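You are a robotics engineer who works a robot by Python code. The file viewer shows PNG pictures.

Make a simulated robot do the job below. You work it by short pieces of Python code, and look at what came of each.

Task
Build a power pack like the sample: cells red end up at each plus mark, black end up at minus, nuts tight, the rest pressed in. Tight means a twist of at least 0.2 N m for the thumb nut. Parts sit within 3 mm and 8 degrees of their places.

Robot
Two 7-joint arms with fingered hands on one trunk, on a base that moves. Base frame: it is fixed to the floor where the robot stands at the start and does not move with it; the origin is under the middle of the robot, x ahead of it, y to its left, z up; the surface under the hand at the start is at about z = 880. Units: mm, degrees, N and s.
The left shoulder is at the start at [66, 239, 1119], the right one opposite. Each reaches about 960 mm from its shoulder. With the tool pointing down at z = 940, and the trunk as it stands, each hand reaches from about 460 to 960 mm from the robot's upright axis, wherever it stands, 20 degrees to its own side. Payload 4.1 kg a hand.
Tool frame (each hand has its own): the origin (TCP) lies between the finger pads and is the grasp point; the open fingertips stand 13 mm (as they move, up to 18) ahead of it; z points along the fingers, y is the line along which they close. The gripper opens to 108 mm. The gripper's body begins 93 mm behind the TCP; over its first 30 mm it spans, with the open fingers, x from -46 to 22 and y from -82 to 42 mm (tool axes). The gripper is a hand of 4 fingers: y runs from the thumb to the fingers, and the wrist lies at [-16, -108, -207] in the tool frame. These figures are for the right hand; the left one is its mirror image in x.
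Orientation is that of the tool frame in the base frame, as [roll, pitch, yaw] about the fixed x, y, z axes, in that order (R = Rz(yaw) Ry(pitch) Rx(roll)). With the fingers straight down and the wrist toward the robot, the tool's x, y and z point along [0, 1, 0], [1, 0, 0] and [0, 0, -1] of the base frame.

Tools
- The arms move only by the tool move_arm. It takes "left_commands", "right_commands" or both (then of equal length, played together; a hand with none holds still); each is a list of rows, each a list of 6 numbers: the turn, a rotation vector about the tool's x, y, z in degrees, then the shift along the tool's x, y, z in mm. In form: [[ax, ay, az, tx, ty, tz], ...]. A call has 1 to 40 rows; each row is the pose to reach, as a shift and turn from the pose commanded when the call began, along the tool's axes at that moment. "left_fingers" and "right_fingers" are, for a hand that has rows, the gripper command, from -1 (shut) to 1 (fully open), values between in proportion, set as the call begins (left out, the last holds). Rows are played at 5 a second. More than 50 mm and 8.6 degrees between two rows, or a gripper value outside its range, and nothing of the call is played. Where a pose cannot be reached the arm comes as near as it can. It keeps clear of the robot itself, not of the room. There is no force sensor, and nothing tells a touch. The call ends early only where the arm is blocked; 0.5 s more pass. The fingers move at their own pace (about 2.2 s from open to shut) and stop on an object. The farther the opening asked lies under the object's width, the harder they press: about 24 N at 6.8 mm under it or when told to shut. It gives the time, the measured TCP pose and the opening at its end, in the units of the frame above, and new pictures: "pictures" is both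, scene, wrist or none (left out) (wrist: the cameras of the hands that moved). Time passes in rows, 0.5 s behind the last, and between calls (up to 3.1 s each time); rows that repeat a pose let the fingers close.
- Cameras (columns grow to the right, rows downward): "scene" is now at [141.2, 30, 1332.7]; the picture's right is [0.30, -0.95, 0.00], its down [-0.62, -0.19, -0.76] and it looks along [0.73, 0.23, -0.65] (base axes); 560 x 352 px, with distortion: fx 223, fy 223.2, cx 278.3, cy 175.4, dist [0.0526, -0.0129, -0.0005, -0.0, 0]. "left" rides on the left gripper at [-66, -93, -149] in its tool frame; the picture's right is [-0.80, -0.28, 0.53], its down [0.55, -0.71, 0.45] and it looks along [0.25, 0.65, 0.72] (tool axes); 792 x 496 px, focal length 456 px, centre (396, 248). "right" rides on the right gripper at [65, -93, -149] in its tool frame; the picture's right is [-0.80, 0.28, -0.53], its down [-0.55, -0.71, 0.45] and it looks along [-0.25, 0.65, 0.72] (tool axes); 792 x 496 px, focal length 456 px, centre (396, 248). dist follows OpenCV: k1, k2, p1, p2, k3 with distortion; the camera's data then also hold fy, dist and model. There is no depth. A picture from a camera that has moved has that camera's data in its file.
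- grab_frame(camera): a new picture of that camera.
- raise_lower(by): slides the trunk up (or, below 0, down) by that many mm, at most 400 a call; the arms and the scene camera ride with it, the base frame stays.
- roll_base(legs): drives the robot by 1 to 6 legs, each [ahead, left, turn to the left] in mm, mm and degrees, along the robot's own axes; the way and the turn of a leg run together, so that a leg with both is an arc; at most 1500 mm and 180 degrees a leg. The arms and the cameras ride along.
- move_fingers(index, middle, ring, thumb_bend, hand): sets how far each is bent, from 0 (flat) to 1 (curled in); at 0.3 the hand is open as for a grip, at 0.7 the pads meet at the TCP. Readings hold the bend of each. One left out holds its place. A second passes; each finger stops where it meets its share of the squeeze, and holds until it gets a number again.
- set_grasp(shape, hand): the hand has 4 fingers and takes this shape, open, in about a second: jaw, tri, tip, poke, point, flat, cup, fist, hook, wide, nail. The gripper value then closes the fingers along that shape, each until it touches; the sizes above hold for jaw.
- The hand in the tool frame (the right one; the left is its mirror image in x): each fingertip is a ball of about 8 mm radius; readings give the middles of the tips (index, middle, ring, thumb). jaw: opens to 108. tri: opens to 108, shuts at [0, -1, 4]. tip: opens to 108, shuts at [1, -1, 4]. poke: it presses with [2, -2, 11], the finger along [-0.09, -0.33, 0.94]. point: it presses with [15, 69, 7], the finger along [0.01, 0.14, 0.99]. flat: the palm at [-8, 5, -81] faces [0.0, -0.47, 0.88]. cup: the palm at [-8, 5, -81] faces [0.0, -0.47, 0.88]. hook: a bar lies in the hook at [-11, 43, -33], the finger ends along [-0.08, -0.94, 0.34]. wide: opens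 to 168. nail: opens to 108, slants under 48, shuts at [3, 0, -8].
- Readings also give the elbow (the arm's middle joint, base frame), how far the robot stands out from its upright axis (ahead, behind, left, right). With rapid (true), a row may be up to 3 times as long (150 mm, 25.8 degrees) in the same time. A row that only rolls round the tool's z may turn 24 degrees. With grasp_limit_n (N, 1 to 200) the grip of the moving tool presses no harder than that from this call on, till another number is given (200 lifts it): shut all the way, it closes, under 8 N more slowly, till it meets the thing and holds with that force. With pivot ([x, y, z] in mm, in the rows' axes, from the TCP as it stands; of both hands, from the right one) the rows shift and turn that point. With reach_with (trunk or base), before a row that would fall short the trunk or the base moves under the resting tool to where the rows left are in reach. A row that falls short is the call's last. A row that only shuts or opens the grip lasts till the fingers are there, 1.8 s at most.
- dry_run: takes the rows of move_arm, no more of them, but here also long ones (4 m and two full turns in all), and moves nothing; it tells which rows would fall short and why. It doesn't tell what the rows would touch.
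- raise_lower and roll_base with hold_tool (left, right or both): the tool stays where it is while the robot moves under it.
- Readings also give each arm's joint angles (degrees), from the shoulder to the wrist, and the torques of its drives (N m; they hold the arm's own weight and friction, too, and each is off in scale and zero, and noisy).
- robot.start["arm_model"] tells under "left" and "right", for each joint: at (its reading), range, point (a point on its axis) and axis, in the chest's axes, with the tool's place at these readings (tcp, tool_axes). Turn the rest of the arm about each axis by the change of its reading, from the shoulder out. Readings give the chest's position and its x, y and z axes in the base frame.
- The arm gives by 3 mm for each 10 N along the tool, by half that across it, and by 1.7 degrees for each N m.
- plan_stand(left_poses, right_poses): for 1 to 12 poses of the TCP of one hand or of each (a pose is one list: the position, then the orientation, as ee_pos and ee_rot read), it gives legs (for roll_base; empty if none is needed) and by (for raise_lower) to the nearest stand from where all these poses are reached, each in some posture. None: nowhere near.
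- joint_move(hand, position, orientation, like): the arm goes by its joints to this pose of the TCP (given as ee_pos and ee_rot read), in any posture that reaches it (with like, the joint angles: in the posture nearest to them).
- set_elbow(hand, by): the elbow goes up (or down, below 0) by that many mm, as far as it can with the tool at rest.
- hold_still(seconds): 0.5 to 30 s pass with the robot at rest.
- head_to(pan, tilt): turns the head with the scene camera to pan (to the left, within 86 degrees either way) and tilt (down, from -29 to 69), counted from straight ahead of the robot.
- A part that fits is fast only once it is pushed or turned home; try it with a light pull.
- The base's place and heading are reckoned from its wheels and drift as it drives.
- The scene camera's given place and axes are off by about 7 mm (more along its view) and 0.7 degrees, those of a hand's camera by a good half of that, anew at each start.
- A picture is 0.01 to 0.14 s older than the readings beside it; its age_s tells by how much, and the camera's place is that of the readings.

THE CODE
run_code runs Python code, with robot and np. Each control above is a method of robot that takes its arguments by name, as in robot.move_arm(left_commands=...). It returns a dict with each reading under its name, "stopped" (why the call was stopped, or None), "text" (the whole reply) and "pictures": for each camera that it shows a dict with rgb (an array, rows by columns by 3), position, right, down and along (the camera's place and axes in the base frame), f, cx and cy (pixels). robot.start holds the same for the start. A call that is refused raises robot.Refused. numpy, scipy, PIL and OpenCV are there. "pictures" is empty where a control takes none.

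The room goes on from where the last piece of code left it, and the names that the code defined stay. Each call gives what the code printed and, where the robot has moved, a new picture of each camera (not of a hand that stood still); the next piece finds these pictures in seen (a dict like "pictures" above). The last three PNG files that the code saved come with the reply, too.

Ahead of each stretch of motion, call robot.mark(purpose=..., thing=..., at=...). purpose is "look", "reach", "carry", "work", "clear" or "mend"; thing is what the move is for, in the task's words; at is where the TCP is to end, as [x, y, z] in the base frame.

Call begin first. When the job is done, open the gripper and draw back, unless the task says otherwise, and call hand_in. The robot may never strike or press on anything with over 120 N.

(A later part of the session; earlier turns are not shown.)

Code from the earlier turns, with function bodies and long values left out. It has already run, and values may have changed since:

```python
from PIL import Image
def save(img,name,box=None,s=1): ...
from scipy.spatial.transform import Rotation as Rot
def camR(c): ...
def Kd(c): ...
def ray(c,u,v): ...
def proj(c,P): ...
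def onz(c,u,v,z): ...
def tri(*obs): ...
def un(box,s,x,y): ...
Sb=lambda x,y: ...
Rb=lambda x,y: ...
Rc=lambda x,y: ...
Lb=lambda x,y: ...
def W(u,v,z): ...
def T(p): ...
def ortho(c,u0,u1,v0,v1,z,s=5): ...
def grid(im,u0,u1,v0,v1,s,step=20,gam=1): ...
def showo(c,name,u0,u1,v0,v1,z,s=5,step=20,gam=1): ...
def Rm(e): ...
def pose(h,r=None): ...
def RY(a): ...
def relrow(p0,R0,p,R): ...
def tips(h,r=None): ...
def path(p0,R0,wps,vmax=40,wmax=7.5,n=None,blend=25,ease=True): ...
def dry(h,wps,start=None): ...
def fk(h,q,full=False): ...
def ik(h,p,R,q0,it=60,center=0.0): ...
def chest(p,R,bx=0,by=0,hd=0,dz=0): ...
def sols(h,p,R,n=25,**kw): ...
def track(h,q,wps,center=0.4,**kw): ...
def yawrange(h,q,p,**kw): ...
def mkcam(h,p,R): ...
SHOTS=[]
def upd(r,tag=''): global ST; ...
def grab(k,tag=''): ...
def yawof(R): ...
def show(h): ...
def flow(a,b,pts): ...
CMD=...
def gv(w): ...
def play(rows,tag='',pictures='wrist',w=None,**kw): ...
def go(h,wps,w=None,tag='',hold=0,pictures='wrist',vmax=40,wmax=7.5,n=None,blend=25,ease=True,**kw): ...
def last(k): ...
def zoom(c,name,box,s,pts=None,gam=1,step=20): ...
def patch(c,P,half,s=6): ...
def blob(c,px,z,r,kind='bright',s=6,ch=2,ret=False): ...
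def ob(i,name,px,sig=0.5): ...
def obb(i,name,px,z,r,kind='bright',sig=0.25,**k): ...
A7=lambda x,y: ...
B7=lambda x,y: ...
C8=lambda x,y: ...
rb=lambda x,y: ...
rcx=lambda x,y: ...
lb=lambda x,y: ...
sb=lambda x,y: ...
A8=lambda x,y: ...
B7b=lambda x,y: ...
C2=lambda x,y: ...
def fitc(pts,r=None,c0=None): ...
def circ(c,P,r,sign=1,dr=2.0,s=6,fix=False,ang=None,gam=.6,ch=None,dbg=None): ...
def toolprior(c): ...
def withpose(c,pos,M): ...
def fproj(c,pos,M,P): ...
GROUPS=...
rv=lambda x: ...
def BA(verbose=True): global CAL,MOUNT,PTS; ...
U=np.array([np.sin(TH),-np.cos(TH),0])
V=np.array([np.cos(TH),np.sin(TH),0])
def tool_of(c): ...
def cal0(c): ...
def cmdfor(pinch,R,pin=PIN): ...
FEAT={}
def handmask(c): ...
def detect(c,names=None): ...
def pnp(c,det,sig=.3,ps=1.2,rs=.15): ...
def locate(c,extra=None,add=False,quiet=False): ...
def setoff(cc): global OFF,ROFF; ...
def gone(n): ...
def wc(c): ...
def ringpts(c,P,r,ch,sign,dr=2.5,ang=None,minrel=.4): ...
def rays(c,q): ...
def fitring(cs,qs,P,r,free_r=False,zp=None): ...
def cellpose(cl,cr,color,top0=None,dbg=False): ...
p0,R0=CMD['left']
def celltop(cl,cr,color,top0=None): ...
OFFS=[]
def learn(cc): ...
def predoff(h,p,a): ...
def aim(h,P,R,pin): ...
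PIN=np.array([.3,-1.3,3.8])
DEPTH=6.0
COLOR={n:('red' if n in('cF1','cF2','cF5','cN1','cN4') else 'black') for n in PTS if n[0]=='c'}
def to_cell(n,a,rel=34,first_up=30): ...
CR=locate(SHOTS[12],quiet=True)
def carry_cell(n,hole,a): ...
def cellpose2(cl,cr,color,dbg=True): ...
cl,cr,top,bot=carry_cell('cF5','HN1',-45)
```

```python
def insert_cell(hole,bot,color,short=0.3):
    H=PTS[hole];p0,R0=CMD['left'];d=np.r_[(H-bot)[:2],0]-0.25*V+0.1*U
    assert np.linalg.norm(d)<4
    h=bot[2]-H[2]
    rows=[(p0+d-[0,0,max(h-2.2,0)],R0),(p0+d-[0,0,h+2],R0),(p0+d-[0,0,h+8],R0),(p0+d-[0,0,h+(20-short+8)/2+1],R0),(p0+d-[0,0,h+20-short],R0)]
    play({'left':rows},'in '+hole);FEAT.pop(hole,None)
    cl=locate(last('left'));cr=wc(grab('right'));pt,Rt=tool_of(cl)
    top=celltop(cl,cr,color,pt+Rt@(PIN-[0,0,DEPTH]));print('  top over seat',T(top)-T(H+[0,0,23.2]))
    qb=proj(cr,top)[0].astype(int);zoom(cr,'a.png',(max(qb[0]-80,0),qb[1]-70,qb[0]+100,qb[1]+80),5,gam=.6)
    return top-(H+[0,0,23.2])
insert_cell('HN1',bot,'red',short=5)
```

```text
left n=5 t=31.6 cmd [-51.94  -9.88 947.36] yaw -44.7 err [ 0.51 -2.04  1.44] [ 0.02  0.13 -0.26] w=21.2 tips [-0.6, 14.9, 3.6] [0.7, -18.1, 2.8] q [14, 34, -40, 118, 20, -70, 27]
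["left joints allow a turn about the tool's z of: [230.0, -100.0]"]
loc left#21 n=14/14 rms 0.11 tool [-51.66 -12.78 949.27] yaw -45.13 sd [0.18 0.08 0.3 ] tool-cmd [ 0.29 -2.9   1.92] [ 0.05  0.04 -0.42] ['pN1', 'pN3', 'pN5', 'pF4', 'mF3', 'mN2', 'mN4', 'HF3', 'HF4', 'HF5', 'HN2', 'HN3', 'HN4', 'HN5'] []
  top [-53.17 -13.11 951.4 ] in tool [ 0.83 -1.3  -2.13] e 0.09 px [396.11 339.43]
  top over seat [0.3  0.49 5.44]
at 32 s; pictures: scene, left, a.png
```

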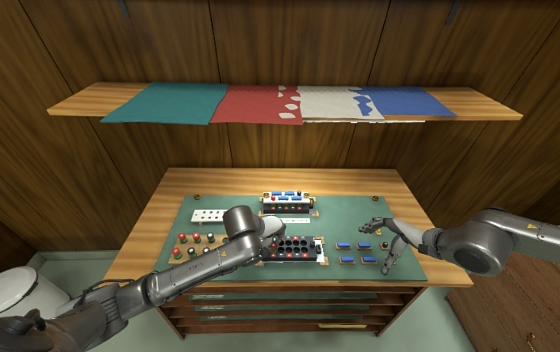

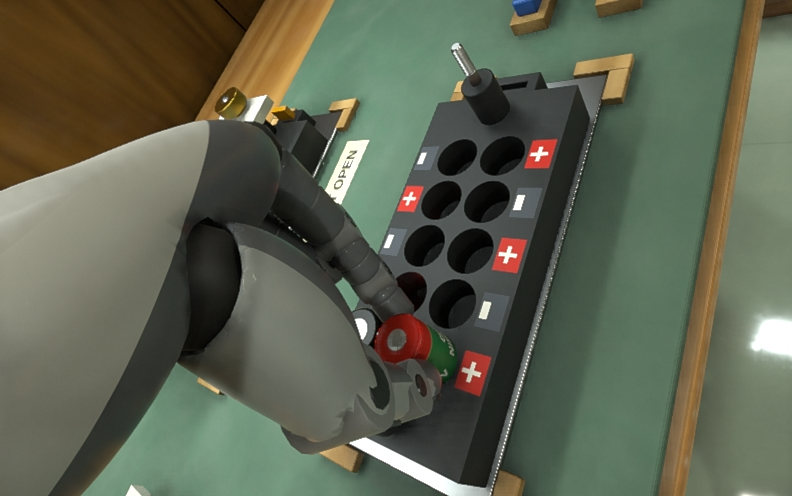

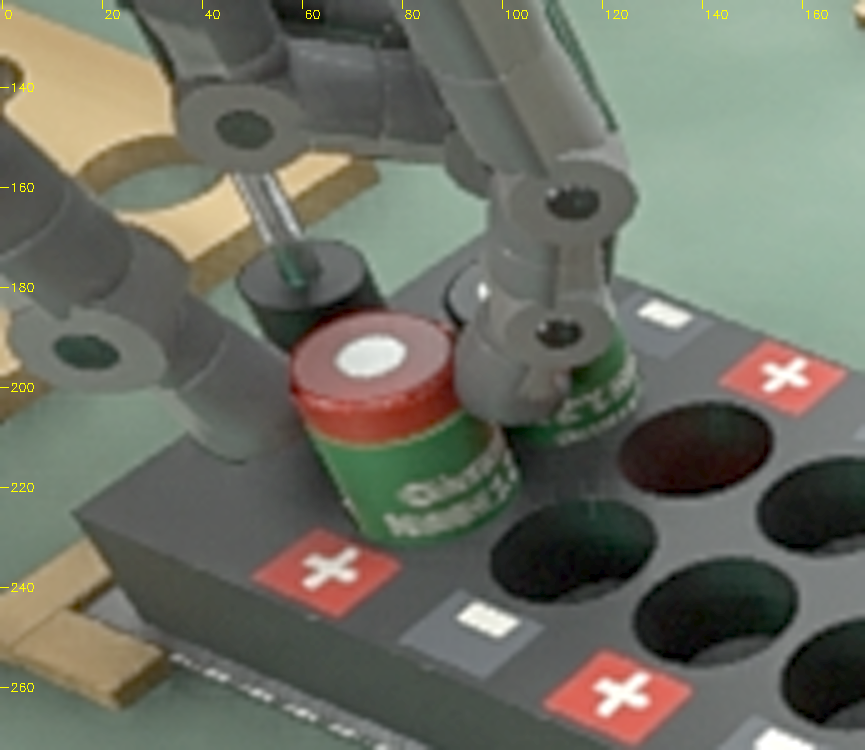

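```python
def fetch(n,hole,a,rel=30):
    cc,e=to_cell(n,a,rel=rel)
    assert abs(e[0])<3 and abs(e[1])<4 and abs(e[2])<3,e
    if abs(e[0])>1.0 or abs(e[1])>1.5 or abs(e[2])>1.5:
        p0,R0=CMD['left'];play({'left':[(p0+R0@e,R0)]},'trim','none')
    return carry_cell(n,hole,a)
cl,cr,top,bot=fetch('cN4','HF2',-3)
```

```text
left n=1 t=32.9 cmd [-51.94  -9.88 947.36] yaw -44.7 err [ 0.54 -1.95  1.64] [ 0.02  0.13 -0.26] w=31.7 tips [-1.3, 20.7, 3.9] [0.8, -22.3, 1.9] q [14, 34, -40, 118, 20, -70, 27]
["left joints allow a turn about the tool's z of: [230.0, -100.0]"]
left n=11 t=35.5 cmd [-228.08  -16.9   933.51] yaw -2.9 err [-0.78 -1.69 -1.31] [ 0.    0.19 -0.43] w=36.8 tips [0.0, 25.5, 4.7] [2.7, -26.0, 2.7] q [-4, 35, -26, 123, 0, -77, 52]
["left joints allow a turn about the tool's z of: [300.0, -90.0]"]
loc left#23 n=6/6 rms 0.07 tool [-229.45  -18.19  932.25] yaw -3.22 sd [0.12 0.12 0.19] tool-cmd [-1.37 -1.29 -1.26] [ 0.04  0.19 -0.27] ['cN4', 'cN2', 'cN5', 'lF5', 'lN5', 'lidR'] []
cell minus pinch (tool) [-0.6  -0.73 -1.03] cell vs map [ 0.   -0.06  0.  ]
left n=1 t=36.8 cmd [-228.08  -16.9   933.51] yaw -2.9 err [-0.53 -1.56 -1.01] [ 0.1   0.19 -0.43] w=19.7 tips [-0.9, 15.2, 4.2] [1.8, -18.9, 2.6] q [-4, 35, -26, 123, 0, -77, 52]
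["left joints allow a turn about the tool's z of: [300.0, -90.0]"]
left n=13 t=40.7 cmd [-26.3   18.01 966.53] yaw -2.7 err [-1.25 -1.23 -0.43] [-0.08 -0.13  0.02] w=18.8 tips [0.3, 15.3, 4.3] [1.1, -17.2, 3.2] q [19, 19, -41, 110, -6, -93, 62]
["left joints allow a turn about the tool's z of: [270.0, -60.0]"]
loc left#24 n=15/15 rms 0.07 tool [-27.05  16.16 966.61] yaw -2.73 sd [0.07 0.1  0.19] tool-cmd [-0.75 -1.85  0.08] [-0.13 -0.12 -0.03] ['pN3', 'pN5', 'pF4', 'sp3', 'sp5', 'mF3', 'mN2', 'mN4', 'HF3', 'HF4', 'HF5', 'HN2', 'HN3', 'HN4', 'HN5'] []
  top [-26.97  15.1  969.29] in tool [-0.14 -1.06 -2.67] tri [-26.77  15.05 969.76] e 0.23 ring [-26.91  13.95 933.7 ] e 0.10 [27, 33]
miss [-0.51  0.4   3.49]
at 41 s; pictures: scene, left, a.png
```

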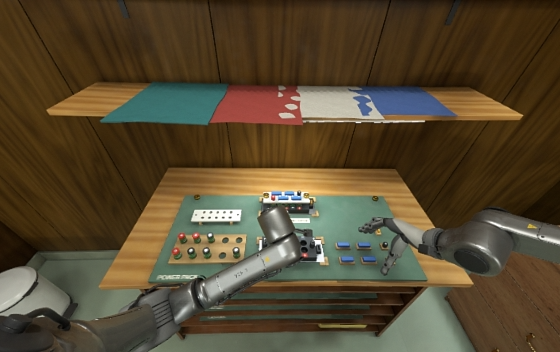

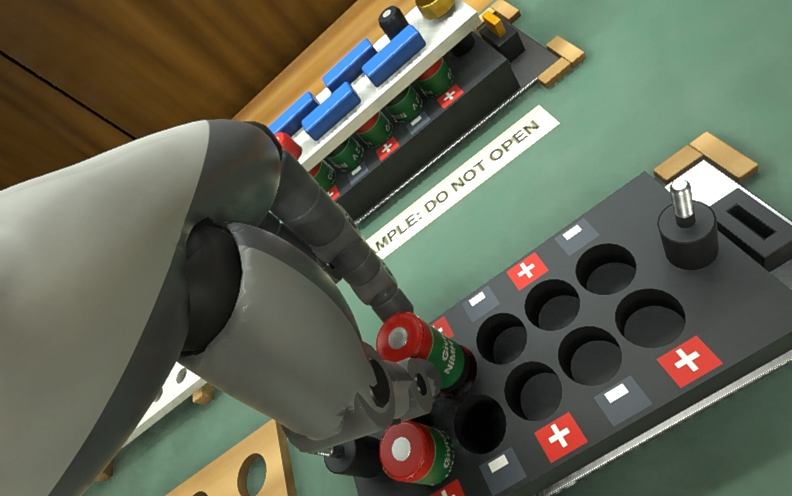

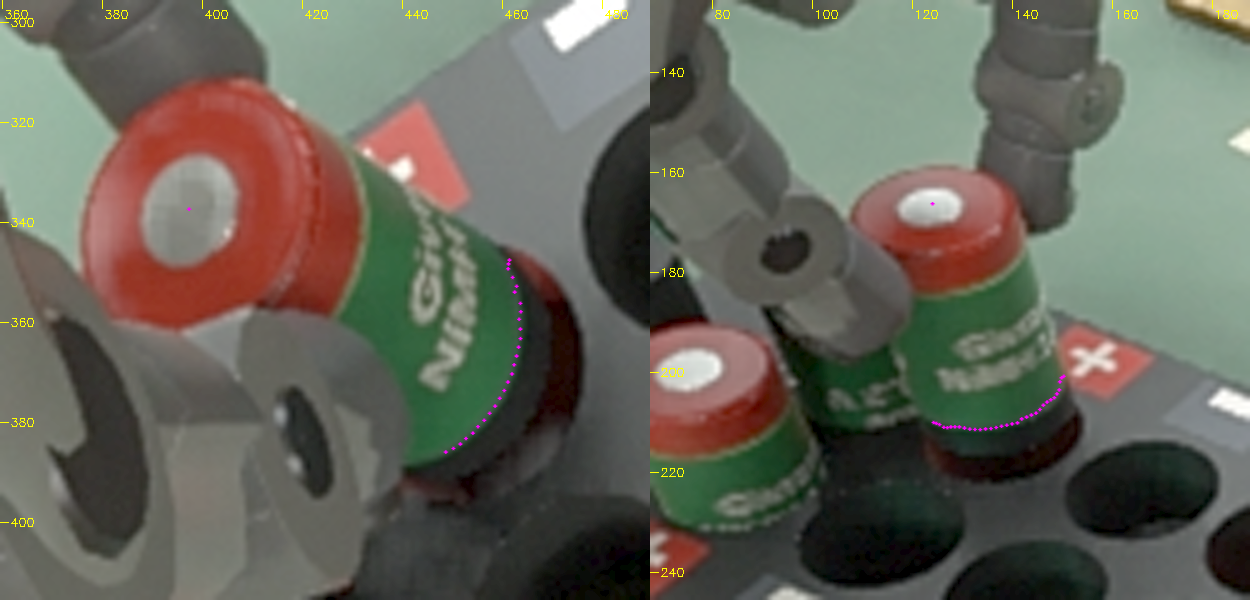

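```python
RSTAT=[(188,155),(198,145),(338,196),(327,210),(318,272),(263,352),(234,356),(267,372),(316,292),(285,257),(333,266),(227,318),(66,236),(125,262),(186,288),(300,261),(384,321),(360,381),(315,146),(271,129),(234,64),(338,85)]
def wc(c):
    ref=SHOTS[12];q=flow(ref,c,RSTAT)-np.array(RSTAT);m=np.median(q,0)
    M=camR(CR)@rv(np.degrees(np.array([m[1],-m[0],0])/c['f']/1.15))
    if np.abs(m).max()>.3: print('  right cam shifted',m)
    return withpose(c,CR['position'],M)
def insert_cell(hole,top,bot,color,short=0.3):
    H=PTS[hole];p0,R0=CMD['left'];b=-0.2*V;d=np.r_[(H-bot)[:2],0]+b;d2=np.r_[(H-top)[:2],0]+b
    assert np.linalg.norm(d)<4 and np.linalg.norm(d2)<5
    h=bot[2]-H[2];mix=lambda f:d+(d2-d)*f
    rows=[(p0+d-[0,0,max(h-2.2,0)],R0),(p0+d-[0,0,h+2],R0),(p0+mix(.3)-[0,0,h+8],R0),(p0+mix(.65)-[0,0,h+(20-short+8)/2+1],R0),(p0+mix(.8)-[0,0,h+20-short],R0)]
    play({'left':rows},'in '+hole);FEAT.pop(hole,None)
    cl=locate(last('left'),quiet=True);cr=wc(grab('right'));pt,Rt=tool_of(cl)
    top=celltop(cl,cr,color,pt+Rt@(PIN-[0,0,DEPTH]));e=T(top)-T(H+[0,0,23.2]);print('  top over seat',e)
    qb=proj(cr,top)[0].astype(int);zoom(cr,'b.png',(max(qb[0]-80,0),qb[1]-70,qb[0]+100,qb[1]+80),4,gam=.6)
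    assert np.abs(e[:2]).max()<2 and e[2]<short+2.0
insert_cell('HF2',top,bot,'red')
cl,cr,top,bot=fetch('cN5','HN2',-45)
```

```text
left n=5 t=42.2 cmd [-25.73  16.31 943.34] yaw -2.7 err [ 0.06 -0.88  0.66] [-0.07 -0.03  0.02] w=18.8 tips [0.3, 15.3, 4.3] [1.1, -17.2, 3.2] q [18, 18, -41, 107, -7, -89, 62]
["left joints allow a turn about the tool's z of: [270.0, -60.0]"]
  top [-25.48  14.03 946.92] in tool [-0.3  -0.48 -3.14] e 0.74 px [397.42 337.28]
  top over seat [0.91 0.71 0.92]
left n=1 t=43.7 cmd [-25.73  16.31 943.34] yaw -2.7 err [ 0.06 -1.19  0.56] [-0.08 -0.13  0.02] w=30.4 tips [0.3, 22.9, 4.8] [0.6, -22.5, 3.6] q [18, 18, -41, 107, -7, -89, 62]
["left joints allow a turn about the tool's z of: [270.0, -60.0]"]
left n=11 t=46.8 cmd [-177.67  -17.    933.21] yaw -44.8 err [-1.17 -0.45  0.89] [-0.06  0.19 -0.01] w=34.2 tips [-0.9, 25.2, 5.9] [2.3, -25.6, 1.8] q [3, 48, -32, 122, 28, -59, 22]
["left joints allow a turn about the tool's z of: [270.0, -120.0]"]
loc left#28 n=11/11 rms 0.12 tool [-178.11  -18.53  933.89] yaw -44.79 sd [0.08 0.1  0.12] tool-cmd [-0.44 -1.53  0.68] [ 0.01  0.24 -0.02] ['pN1', 'pN3', 'sp3', 'sp5', 'mN2', 'cN5', 'HN3', 'lF2', 'lF3', 'lN3', 'lN4'] []
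cell minus pinch (tool) [-0.53 -0.71  0.65] cell vs map [-0.04 -0.04  0.  ]
left n=1 t=48.3 cmd [-177.67  -17.    933.21] yaw -44.8 err [-0.76 -0.48  0.89] [-0.06  0.19 -0.01] w=17.8 tips [0.2, 14.8, 4.9] [1.3, -18.7, 3.2] q [3, 48, -32, 122, 28, -59, 22]
["left joints allow a turn about the tool's z of: [270.0, -120.0]"]
left n=11 t=51.2 cmd [-25.01  -9.85 966.34] yaw -44.6 err [ 1.12 -2.44 -1.04] [-0.06  0.27 -0.15] w=17.4 tips [0.2, 14.8, 4.9] [1.3, -18.7, 3.2] q [19, 34, -43, 118, 20, -73, 32]
["left joints allow a turn about the tool's z of: [230.0, -90.0]"]
loc left#29 n=12/12 rms 0.12 tool [-23.41 -12.06 966.66] yaw -44.89 sd [0.16 0.12 0.28] tool-cmd [ 1.6  -2.21  0.32] [-0.09  0.25 -0.26] ['pN1', 'pN3', 'pN5', 'pF4', 'mN2', 'mN4', 'HF3', 'HF4', 'HF5', 'HN3', 'HN4', 'HN5'] []
  top [-24.93 -13.95 968.73] in tool [-0.26 -2.42 -2.07] tri [-24.91 -13.83 968.6 ] e 0.01 ring [-25.29 -14.39 934.1 ] e 0.05 [30, 36]
miss [ 1.07 -0.88  4.17]
at 51 s; pictures: scene, left, b.png, a.png
```

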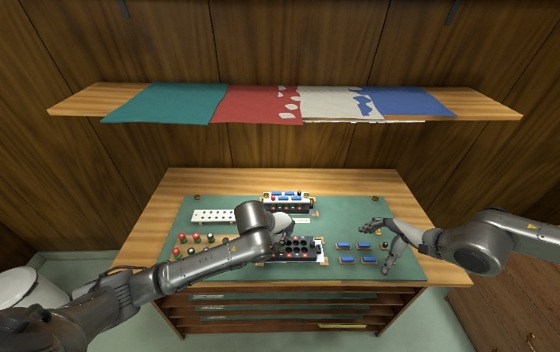

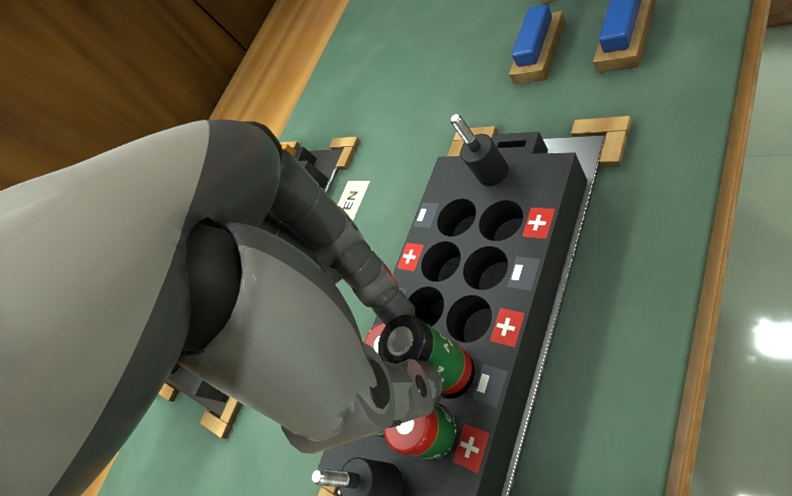

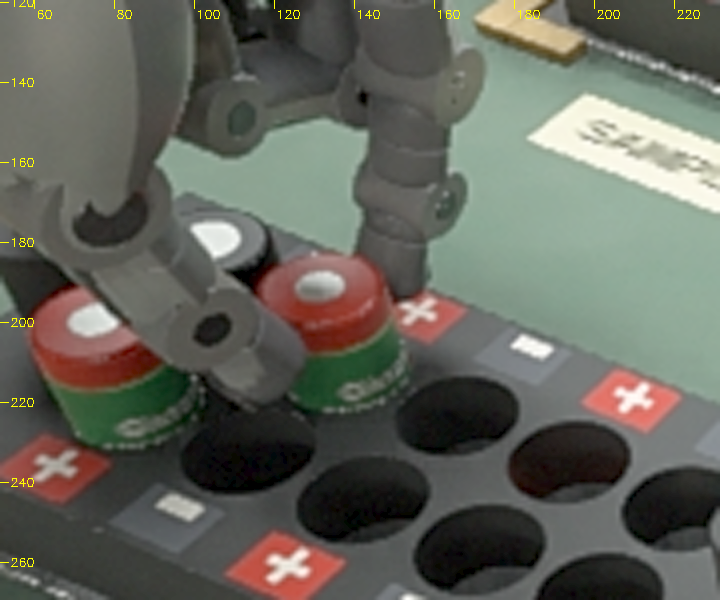

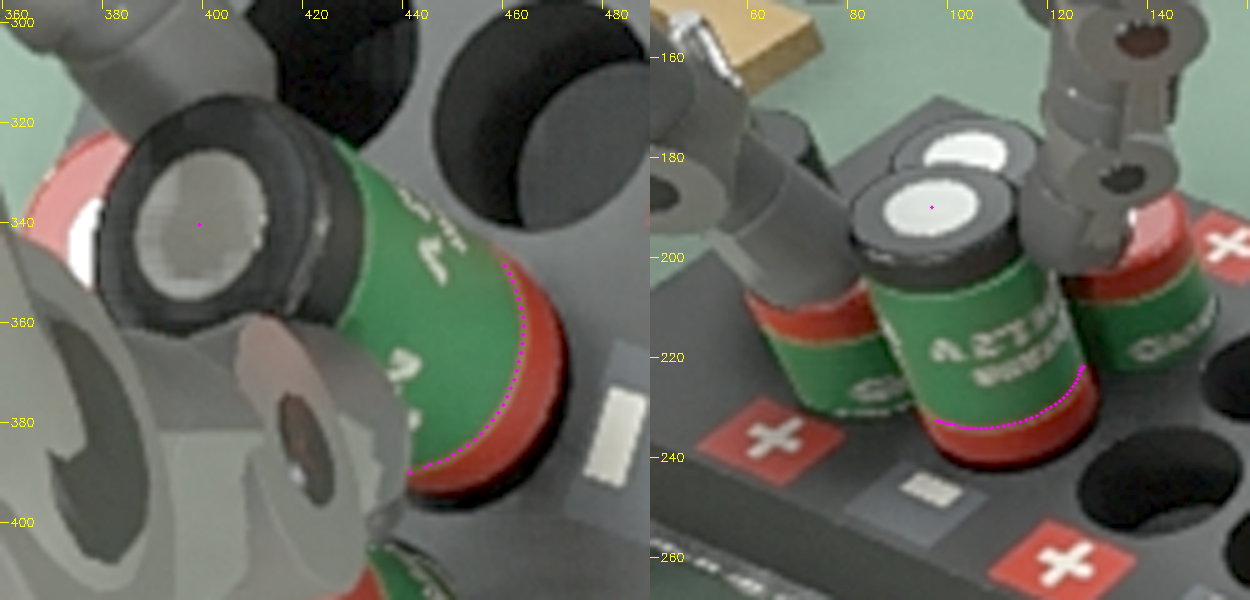

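```python
insert_cell('HN2',top,bot,'black',short=5)
cl,cr,top,bot=fetch('cF3','HF3',-3)
```

```text
left n=5 t=52.8 cmd [-26.43  -9.59 947.17] yaw -44.6 err [ 1.43 -1.91  0.13] [-0.06  0.27 -0.15] w=17.6 tips [0.2, 14.8, 4.9] [1.3, -18.7, 3.2] q [18, 33, -44, 116, 18, -70, 32]
["left joints allow a turn about the tool's z of: [230.0, -100.0]"]
  top [-26.47 -13.36 949.33] in tool [-0.06 -2.1  -1.66] e 0.01 px [399.31 340.38]
  top over seat [-0.03  0.25  3.4 ]
left n=1 t=54.3 cmd [-26.43  -9.59 947.17] yaw -44.6 err [ 1.4  -2.01  0.43] [-0.06  0.27 -0.15] w=30.5 tips [0.0, 23.2, 5.8] [1.5, -25.0, 3.5] q [18, 33, -44, 116, 18, -70, 32]
["left joints allow a turn about the tool's z of: [230.0, -100.0]"]
left n=13 t=57.4 cmd [-277.97   42.84  933.83] yaw -2.9 err [0.82 0.1  0.17] [-0.09  0.23 -0.09] w=34.7 tips [0.3, 26.4, 5.2] [2.4, -25.7, 2.6] q [-1, 41, -21, 116, 10, -71, 50]
["left joints allow a turn about the tool's z of: [240.0, -200.0]"]
loc left#33 n=7/7 rms 0.06 tool [-277.56   41.63  934.16] yaw -2.94 sd [0.11 0.14 0.18] tool-cmd [ 0.41 -1.22  0.33] [-0.11  0.25 -0.04] ['cF1', 'cF3', 'lF4', 'lF5', 'lN4', 'lN5', 'lidR'] []
cell minus pinch (tool) [ 1.42 -0.54  0.92] cell vs map [-0.03  0.02  0.  ]
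left n=1 t=57.9 cmd [-279.42   42.37  932.91] yaw -2.9 err [ 1.23 -0.98  0.49] [-0.09  0.23 -0.09] w=34.7 tips [0.3, 26.4, 5.2] [2.4, -25.7, 2.6] q [-1, 42, -21, 116, 10, -71, 50]
["left joints allow a turn about the tool's z of: [240.0, -200.0]"]
left n=1 t=59.4 cmd [-279.42   42.37  932.91] yaw -2.9 err [ 1.2  -1.08  0.29] [-0.09  0.13 -0.09] w=20.0 tips [-0.4, 15.4, 3.5] [1.5, -18.8, 3.3] q [-1, 42, -21, 116, 10, -71, 50]
["left joints allow a turn about the tool's z of: [240.0, -200.0]"]
left n=15 t=63.7 cmd [  1.53  16.75 967.35] yaw -2.9 err [-1.65 -1.98  0.65] [-0.21  0.02 -0.05] w=18.7 tips [-0.4, 15.4, 3.5] [0.5, -17.9, 3.0] q [23, 19, -45, 108, -4, -94, 66]
["left joints allow a turn about the tool's z of: [260.0, -50.0]"]
loc left#34 n=11/12 rms 0.09 tool [  0.4   14.98 967.68] yaw -2.99 sd [0.08 0.12 0.27] tool-cmd [-1.13 -1.77  0.33] [-0.23  0.04 -0.06] ['pN3', 'pN5', 'pF4', 'sp3', 'sp5', 'mN4', 'HF4', 'HF5', 'HN3', 'HN4', 'HN5'] ['pF2']
  top [ -0.2   13.81 969.38] in tool [ 0.54 -1.2  -1.7 ] tri [ -0.38  14.59 968.87] e 0.39 ring [  0.71  12.55 935.26] e 0.05 [30, 36]
miss [ 0.31 -1.1   5.37]
at 64 s; pictures: scene, left, b.png, a.png
```

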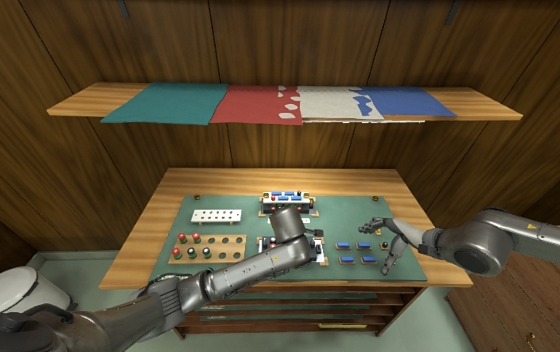

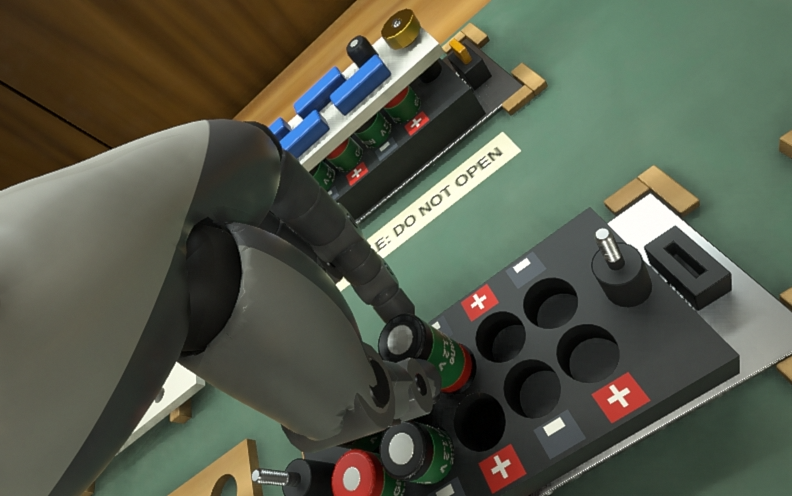

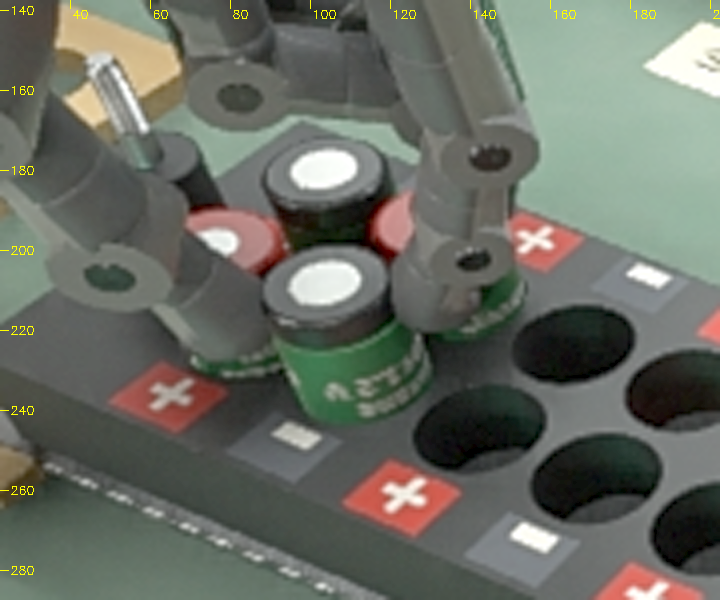

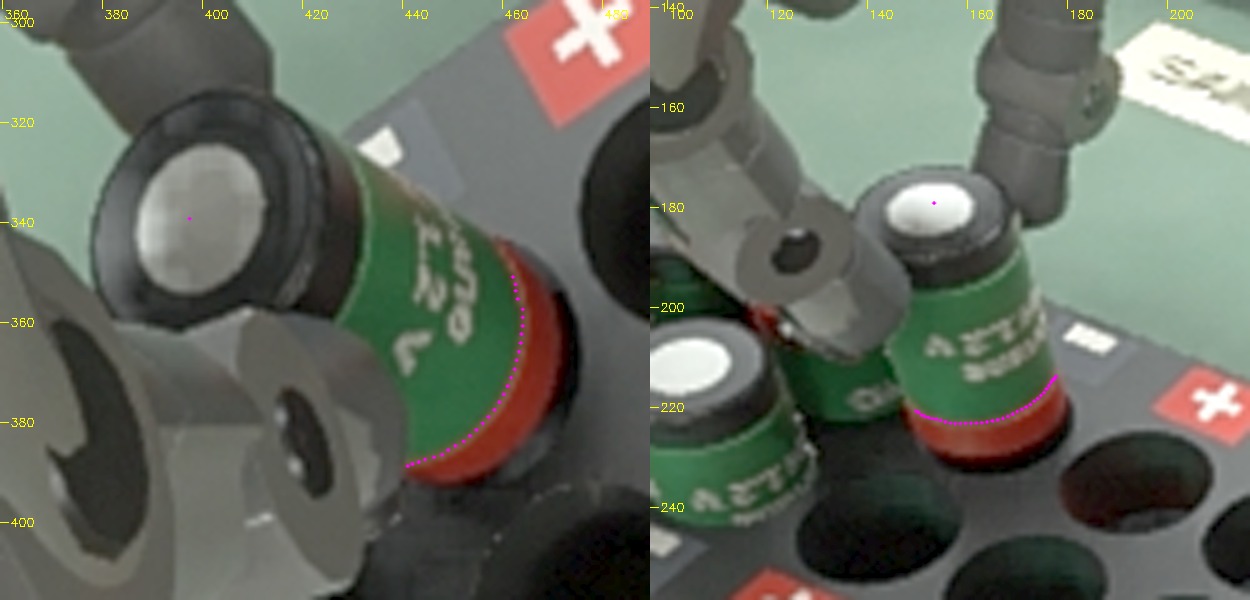

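```python
FE0=dict(FEAT)
def addshot(i,excl=(),incl=()):
    global FEAT
    F=FEAT;FEAT={**F,**{n:('hole',11.95,None) for n in incl}};FEAT={k:v for k,v in FEAT.items() if k not in excl}
    locate(SHOTS[i],add=True,quiet=True);FEAT=F
addshot(19,incl=('HF2','HN2'));addshot(24,incl=('HN2',),excl=('HF3',));addshot(34,excl=('pF2','HF3'));addshot(23)
BA()
CR=CAL[7]
q=flow(SHOTS[7],SHOTS[12],RSTAT)-np.array(RSTAT);print(np.median(q,0),q.std(0))
def wc(c):
    q=flow(SHOTS[7],c,RSTAT)-np.array(RSTAT);m=np.median(q,0)
    M=camR(CR)@rv(np.degrees(np.array([m[1],-m[0],0])/c['f']/1.15))
    if np.abs(m).max()>.3: print('  right cam shifted',m)
    return withpose(c,CR['position'],M)
cl=locate(SHOTS[34]);cr=wc(last('right'));top,bot=cellpose2(cl,cr,'black',dbg=False);print('miss',T(bot)-T(PTS['HF3']),T(PTS['HF3']))
```

```text
mount [-0.17  0.2   0.44 -0.02 -0.13  0.84] [-6.15  6.39  3.96  0.07 -0.11  0.03] sd [0.64 0.78 1.04 0.09 0.08 0.09 0.89 1.1  1.19 0.11 0.13 0.12]
0 scene [-6.32  1.78 10.57 -1.34 -0.31 -0.03] rms 0.24 []
1 right [ 0.39 -0.66  0.1   0.03  0.01  0.01] rms 0.20 []
2 left [-0.63  0.03 -0.23 -0.    0.01  0.01] rms 0.15 []
7 right [-0.22  0.06 -0.33 -0.01  0.   -0.01] rms 0.24 [('slidNL', [0.2, 1.0])]
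8 left [ 0.24 -0.42 -0.52 -0.04  0.    0.06] rms 0.14 []
9 left [ 0.11  0.19  0.57  0.03 -0.03 -0.02] rms 0.07 []
11 left [-0.12  0.52 -0.07  0.03  0.03  0.1 ] rms 0.06 []
17 left [ 0.22  0.43  0.09 -0.   -0.04 -0.09] rms 0.12 []
19 left [-0.1  -0.35  0.41  0.02 -0.02 -0.08] rms 0.08 []
23 left [ 0.27 -0.04 -0.16 -0.   -0.03  0.02] rms 0.04 []
24 left [-0.5  -0.19  0.62  0.    0.02 -0.01] rms 0.06 []
34 left [ 0.38  0.37 -0.57 -0.01  0.05 -0.01] rms 0.06 []
[-0.79 -0.5 ] [0.32 0.2 ]
loc left#34 n=11/12 rms 0.07 tool [  0.37  15.03 967.5 ] yaw -2.96 sd [0.08 0.12 0.26] tool-cmd [-1.16 -1.72  0.15] [-0.2   0.04 -0.03] ['pN3', 'pN5', 'pF4', 'sp3', 'sp5', 'mN4', 'HF4', 'HF5', 'HN3', 'HN4', 'HN5'] ['pF2']
  right cam shifted [-0.67 -0.37]
  top [ -0.13  13.96 969.28] in tool [ 0.45 -1.1  -1.78] tri [ -0.28  14.65 968.86] e 0.37 ring [  0.74  12.71 935.18] e 0.07 [30, 36]
miss [ 0.34 -1.16  5.51] [  0.58  13.61 922.58]
at 64 s; pictures: none, as the robot has not moved
```

```python
def cellpose2(cl,cr,color,dbg=True):
    pt,Rt=tool_of(cl);top0=pt+Rt@(PIN-[0,0,DEPTH]);r=5.8 if color=='black' else 4.4
    ql=blob(cl,proj(cl,top0)[0],top0[2],r);top=onz(cl,*ql,top0[2])
    P=top+[0,0,-35.6];ch=[-1,1,0] if color=='black' else [-1,2,-1]
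    qs=[ringpts(c,P,11.3,ch,1,dr=3.) for c in (cl,cr)]
    x,e2,n=fitring((cl,cr),qs,P,11.3,zp=(P[2],.25));top=onz(cl,*ql,(x[2]+35.6)*.65+.35*top0[2]);bot=x+(x-top)*7.4/35.6
    print('  top',T(top),'in tool',Rt.T@(top-pt),'ring',T(x),'e %.2f'%e2,n)
    if dbg:
        qb=proj(cr,top)[0].astype(int)
        a=zoom(cl,None,(360,296,490,416),5,np.vstack([qs[0],ql]),gam=.6);b=zoom(cr,None,(qb[0]-55,qb[1]-40,qb[0]+65,qb[1]+80),5,np.vstack([qs[1],proj(cr,top)]),gam=.6)
        Image.fromarray(np.hstack([a,b])).save('a.png')
    return top,bot
_wc=wc
def wc(c):
    q=flow(SHOTS[7],c,RSTAT)-np.array(RSTAT);m=np.median(q,0)
    M=camR(CR)@rv(np.degrees(np.array([m[1],-m[0],0])/c['f']/1.15))
    if np.abs(m-[-.7,-.4]).max()>.5: print('  right cam shifted',m)
    return withpose(c,CR['position'],M)
top,bot=cellpose2(cl,cr,'black',dbg=False);print('miss',T(bot)-T(PTS['HF3']))
insert_cell('HF3',top,bot,'black')
cl,cr,top,bot=fetch('cF2','HN3',-45)
```

```text
top [  0.33  13.24 970.39] in tool [-0.04 -1.8  -2.88] ring [  0.72  12.72 935.16] e 0.06 [30, 36]
miss [ 0.22 -1.    5.25]
left n=5 t=65.2 cmd [  1.69  17.05 942.4 ] yaw -2.9 err [-0.2  -1.54  0.7 ] [-0.11  0.01 -0.05] w=19.3 tips [-0.4, 15.4, 3.5] [0.5, -17.9, 3.0] q [22, 19, -46, 105, -5, -90, 68]
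["left joints allow a turn about the tool's z of: [260.0, -60.0]"]
  top [  1.86  13.94 947.44] in tool [-1.   -1.51 -3.89] e 0.91 px [398.67 338.76]
  top over seat [1.28 0.33 1.66]
left n=1 t=66.7 cmd [  1.69  17.05 942.4 ] yaw -2.9 err [ 0.18 -1.35  1.  ] [-0.21  0.02 -0.05] w=30.3 tips [0.2, 23.2, 4.3] [1.5, -22.4, 3.4] q [22, 19, -47, 105, -5, -90, 68]
["left joints allow a turn about the tool's z of: [260.0, -60.0]"]
left n=15 t=70.9 cmd [-328.15   42.08  932.98] yaw -44.9 err [ 0.47 -1.47  0.22] [ 0.03 -0.02  0.03] w=35.3 tips [0.4, 25.6, 3.8] [2.2, -26.6, 3.2] q [-1, 66, -26, 112, 53, -40, 6]
["left joints allow a turn about the tool's z of: [200.0, -250.0]"]
loc left#38 n=6/6 rms 0.11 tool [-327.83   40.5   935.06] yaw -44.80 sd [0.15 0.07 0.27] tool-cmd [ 0.32 -1.58  2.08] [-0.  -0.   0.1] ['cF2', 'cN2', 'cN3', 'lF5', 'lN5', 'lidR'] []
cell minus pinch (tool) [ 0.27 -0.34  1.98] cell vs map [ 0.08 -0.08  0.  ]
left n=1 t=71.4 cmd [-328.57   42.03  931.  ] yaw -44.9 err [ 0.21 -2.25  0.  ] [-0.04 -0.09  0.03] w=35.3 tips [0.4, 25.6, 3.8] [2.2, -26.6, 3.2] q [-1, 66, -26, 112, 53, -40, 6]
["left joints allow a turn about the tool's z of: [200.0, -250.0]"]
left n=1 t=72.9 cmd [-328.57   42.03  931.  ] yaw -44.9 err [ 0.02 -2.19  0.  ] [ 0.03 -0.02  0.03] w=18.5 tips [-0.1, 15.3, 3.8] [1.1, -18.7, 3.5] q [-1, 66, -26, 112, 53, -40, 6]
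["left joints allow a turn about the tool's z of: [200.0, -250.0]"]
left n=17 t=77.6 cmd [  0.39 -10.39 966.95] yaw -44.7 err [ 0.42 -1.34  0.35] [-0.08  0.08 -0.15] w=17.4 tips [-0.4, 14.7, 5.3] [1.1, -18.7, 3.5] q [24, 34, -48, 117, 19, -72, 37]
["left joints allow a turn about the tool's z of: [230.0, -90.0]"]
loc left#39 n=9/9 rms 0.16 tool [  1.25 -11.98 968.06] yaw -44.89 sd [0.19 0.12 0.33] tool-cmd [ 0.86 -1.59  1.11] [-0.03  0.02 -0.16] ['pN3', 'pN5', 'mN2', 'mN4', 'HF4', 'HF5', 'HN3', 'HN4', 'HN5'] []
  top [ -1.06 -11.91 970.83] in tool [ 1.68 -1.57 -2.77] ring [ -1.39 -12.88 935.54] e 0.12 [27, 32]
miss [-2.07  0.31  5.64]
at 78 s; pictures: scene, left, b.png, a.png
```

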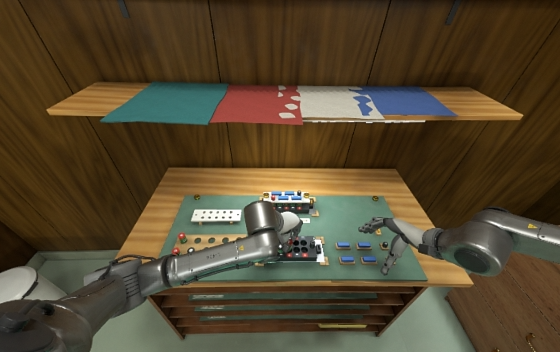

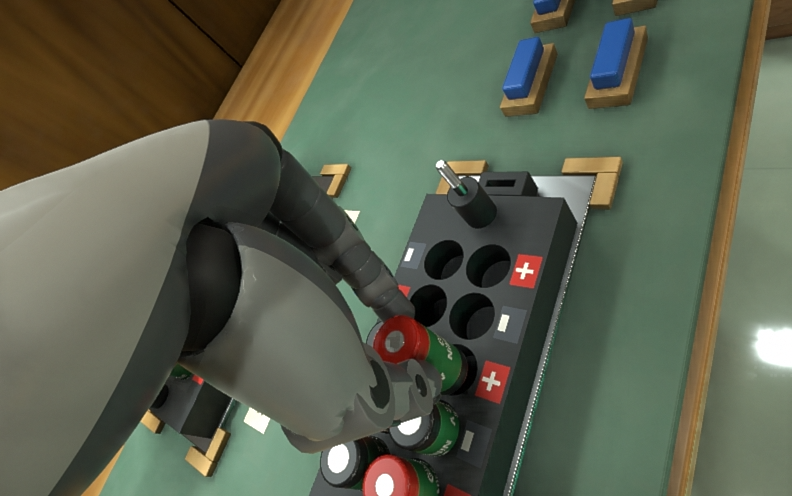

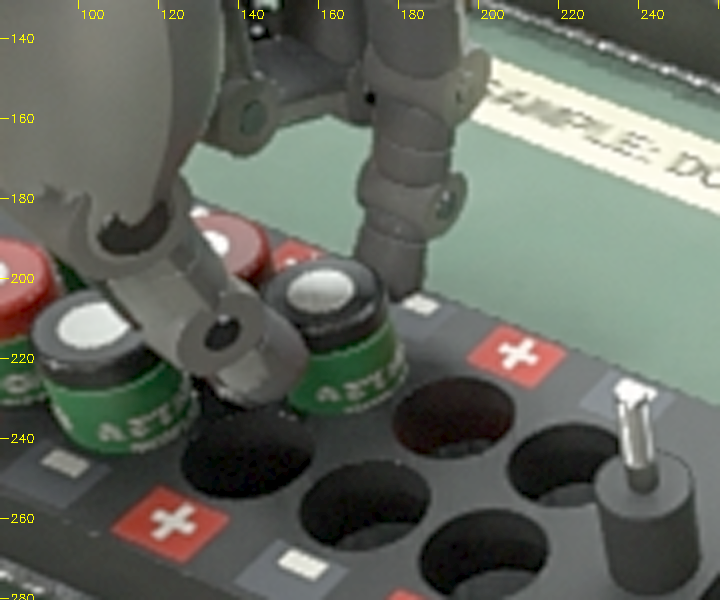

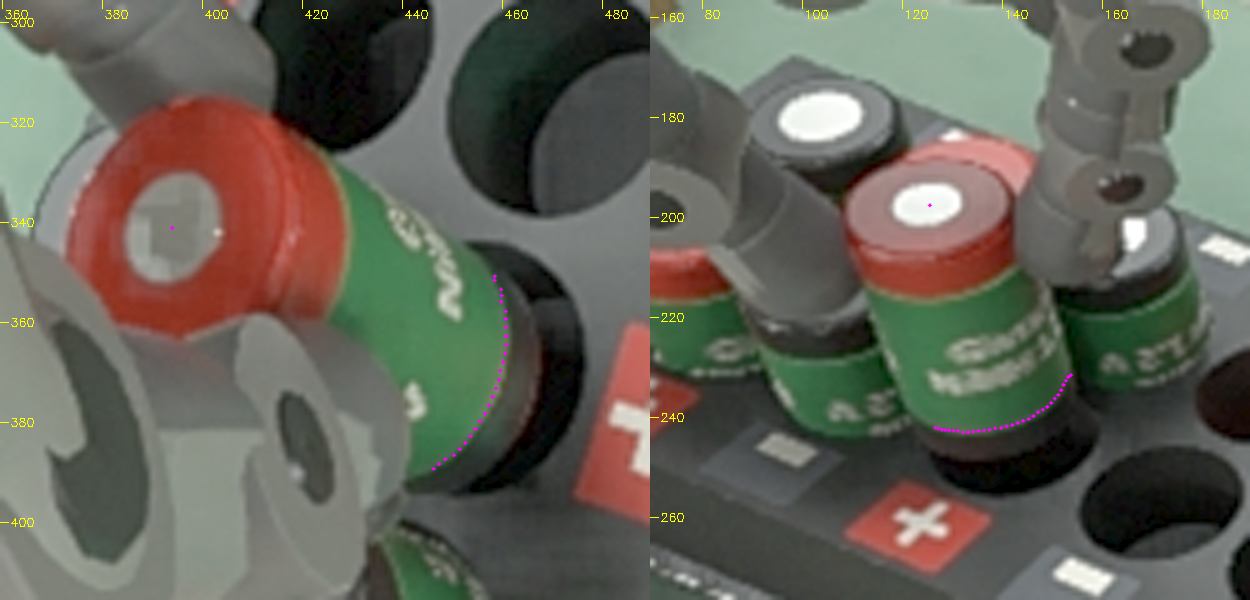

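```python
PTS0={}
P=PTS['mF3']+(PTS['mF3']-PTS['mF1'])
for i in (1,11,19,24,34): obb(i,'mF5',proj(CAL[i],P)[0],P[2],4.5,sig=.3)
GROUPS[0].append('mF5');BA(False);CR=CAL[7];FEAT['mF5']=('bright',4.5,2)
insert_cell('HN3',top,bot,'red',short=5)
cl,cr,top,bot=fetch('cF1','HF4',-3)
```

```text
left n=5 t=79.1 cmd [  2.13 -11.84 946.32] yaw -44.7 err [-0.3  -2.22  0.08] [-0.01  0.01 -0.15] w=17.4 tips [-0.4, 14.7, 5.3] [1.1, -18.7, 3.5] q [22, 33, -49, 114, 17, -69, 37]
["left joints allow a turn about the tool's z of: [230.0, -90.0]"]
  top [  0.05 -13.88 950.15] in tool [ 1.64 -1.65 -2.92] e 0.01 px [393.92 341.09]
  top over seat [-0.56 -0.49  4.38]
left n=1 t=80.6 cmd [  2.13 -11.84 946.32] yaw -44.7 err [-0.58 -2.44  0.08] [-0.08  0.08 -0.15] w=29.7 tips [-0.4, 22.6, 4.4] [0.6, -24.3, 3.8] q [22, 33, -49, 114, 17, -69, 37]
["left joints allow a turn about the tool's z of: [230.0, -90.0]"]
left n=17 t=85.0 cmd [-379.19   42.44  932.27] yaw -3.0 err [-0.04 -0.89  0.53] [0.04 0.05 0.11] w=37.6 tips [-1.8, 25.3, 4.2] [1.8, -26.8, 2.7] q [-9, 53, -16, 114, 19, -58, 50]
["left joints allow a turn about the tool's z of: [50.0, -210.0]"]
loc left#43 n=11/11 rms 0.08 tool [-379.8    41.7   933.49] yaw -2.93 sd [0.11 0.08 0.25] tool-cmd [-0.61 -0.73  1.21] [0.04 0.16 0.06] ['cF1', 'cN2', 'lF1', 'lF2', 'lF3', 'lF4', 'lN2', 'lN3', 'lN4', 'lN5', 'lidL'] []
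cell minus pinch (tool) [-0.88 -0.65  0.41] cell vs map [ 0.06 -0.    0.  ]
left n=1 t=86.9 cmd [-379.19   42.44  932.27] yaw -3.0 err [-1.05 -1.08  1.83] [0.04 0.05 0.11] w=21.9 tips [-0.6, 18.2, 3.1] [-0.5, -16.3, 2.4] q [-9, 53, -16, 114, 19, -58, 50]
["left joints allow a turn about the tool's z of: [50.0, -210.0]"]
left n=19 t=92.0 cmd [ 28.98  16.77 967.03] yaw -2.9 err [ 0.63 -2.76  0.57] [-0.11  0.02  0.06] w=21.9 tips [-0.6, 18.2, 3.1] [-0.5, -16.3, 2.4] q [28, 20, -51, 106, -2, -95, 73]
["left joints allow a turn about the tool's z of: [260.0, -50.0]"]
loc left#44 n=7/8 rms 0.07 tool [ 28.68  14.24 968.25] yaw -2.93 sd [0.1  0.16 0.36] tool-cmd [-0.3  -2.53  1.22] [-0.14  0.08  0.01] ['pN5', 'sp5', 'mN4', 'HF5', 'HN4', 'HN5', 'mF5'] ['mF3']
  top [ 29.86  15.24 970.77] in tool [-1.12  1.06 -2.51] ring [ 29.8   14.02 935.34] e 0.09 [22, 28]
miss [2.2  0.1  5.41]
at 92 s; pictures: scene, left, b.png, a.png
```

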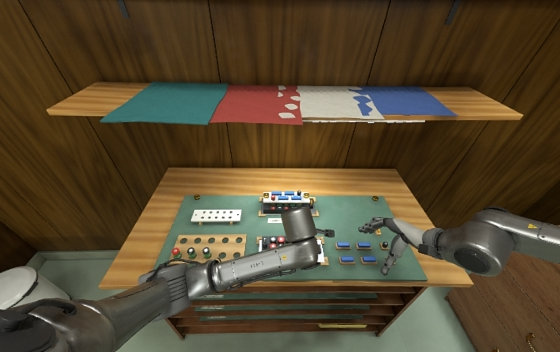

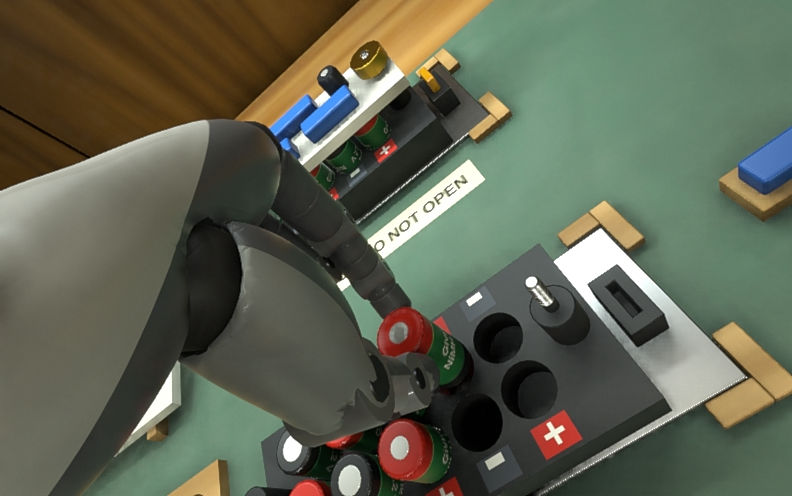

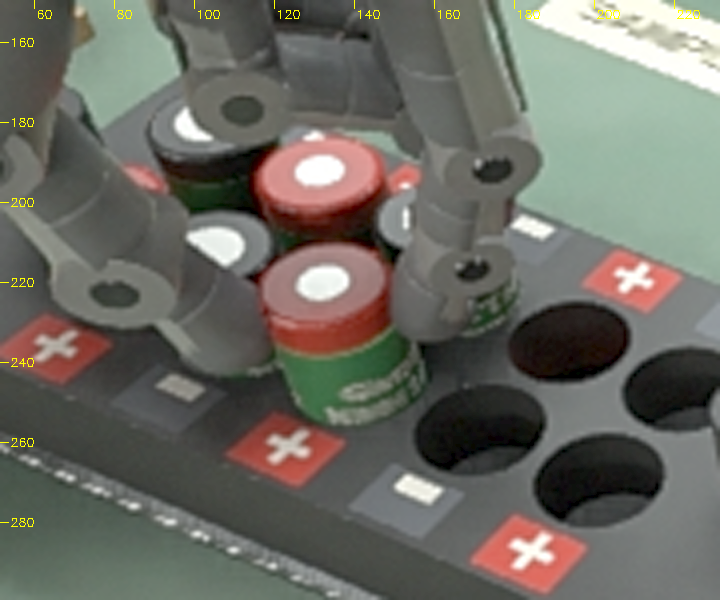

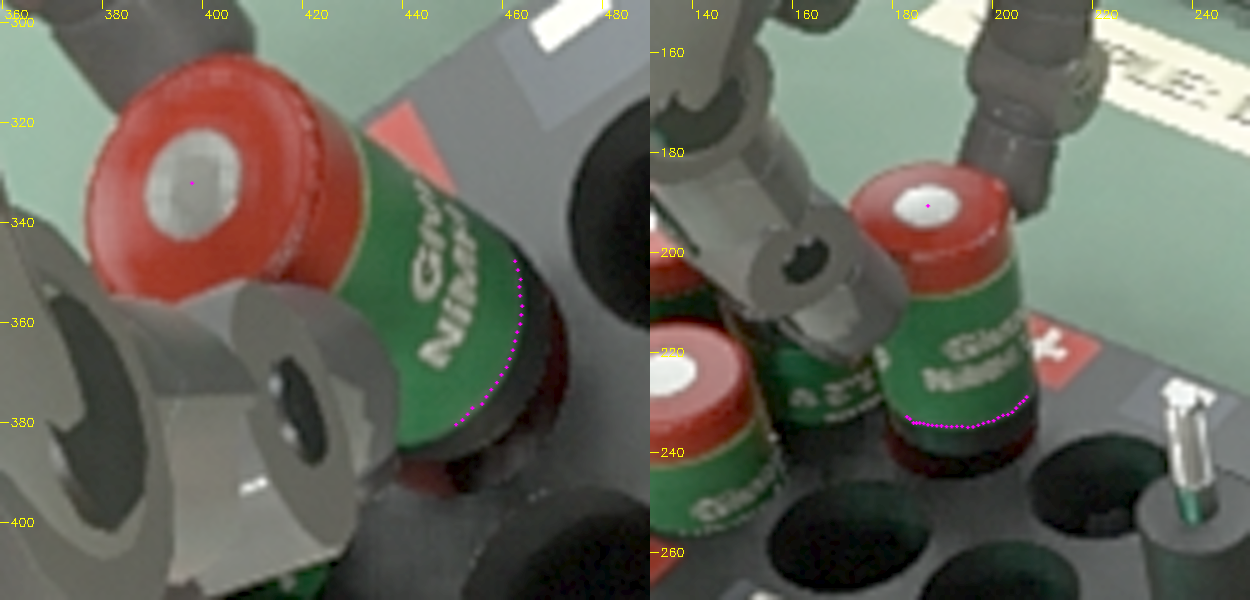

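```python
insert_cell('HF4',top,bot,'red')
cl,cr,top,bot=fetch('cN3','HN4',-45)
```

```text
left n=5 t=93.5 cmd [ 26.73  15.28 941.92] yaw -2.9 err [-1.42 -1.56  0.28] [-0.11  0.02  0.06] w=22.4 tips [-0.6, 18.2, 3.1] [-0.5, -16.3, 2.4] q [27, 20, -52, 103, -2, -91, 74]
["left joints allow a turn about the tool's z of: [260.0, -60.0]"]
  top [ 26.99  13.81 946.91] in tool [-1.47  0.76 -3.77] e 0.26 px [397.43 331.97]
  top over seat [-0.6   0.15  1.15]
left n=1 t=95.0 cmd [ 26.73  15.28 941.92] yaw -2.9 err [-1.93 -1.5  -0.02] [-0.11  0.02  0.06] w=32.2 tips [-0.1, 22.6, 3.7] [0.8, -22.7, 3.5] q [27, 20, -52, 103, -2, -91, 74]
["left joints allow a turn about the tool's z of: [260.0, -60.0]"]
left n=14 t=99.0 cmd [-278.05  -17.85  932.03] yaw -45.0 err [-0.78 -0.73  0.47] [-0.07  0.02 -0.08] w=38.9 tips [0.2, 26.3, 3.1] [2.0, -25.8, 2.9] q [-2, 68, -36, 121, 34, -38, 26]
["left joints allow a turn about the tool's z of: [220.0, -140.0]"]
loc left#48 n=3/3 rms 0.04 tool [-278.97  -18.44  932.96] yaw -45.12 sd [0.27 0.12 0.36] tool-cmd [-0.92 -0.59  0.93] [-0.14 -0.05 -0.12] ['sp1', 'cN3', 'lidL'] []
cell minus pinch (tool) [-1.76  0.07 -0.21] cell vs map [ 0.45 -0.22  0.  ]
left n=1 t=99.5 cmd [-276.75  -19.04  932.24] yaw -45.0 err [ 0.12 -1.51  0.36] [-0.07  0.02 -0.08] w=38.9 tips [0.2, 26.3, 3.1] [2.0, -25.8, 2.9] q [-2, 68, -36, 122, 34, -39, 27]
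["left joints allow a turn about the tool's z of: [220.0, -140.0]"]
left n=1 t=101.4 cmd [-276.75  -19.04  932.24] yaw -45.0 err [-0.45 -1.64  0.36] [-0.07  0.02 -0.08] w=19.6 tips [0.3, 14.8, 3.8] [-0.4, -17.6, 3.1] q [-2, 68, -36, 122, 34, -39, 27]
["left joints allow a turn about the tool's z of: [220.0, -140.0]"]
left n=16 t=105.9 cmd [ 27.88 -10.93 966.34] yaw -44.8 err [-0.25 -1.76 -0.14] [-0.04  0.05 -0.25] w=19.0 tips [0.3, 14.8, 3.8] [-0.4, -17.6, 3.1] q [29, 34, -55, 115, 19, -70, 43]
["left joints allow a turn about the tool's z of: [230.0, -90.0]"]
loc left#49 n=6/6 rms 0.16 tool [ 27.63 -13.37 967.05] yaw -45.07 sd [0.21 0.12 0.41] tool-cmd [-0.25 -2.44  0.71] [-0.04  0.06 -0.24] ['pN3', 'pN5', 'sp1', 'mN4', 'HF5', 'HN5'] []
  top [ 24.59 -12.48 970.41] in tool [ 2.78 -1.52 -3.36] ring [ 24.32 -13.14 935.44] e 0.05 [29, 28]
miss [-3.36  0.08  5.61]
at 106 s; pictures: scene, left, b.png, a.png
```

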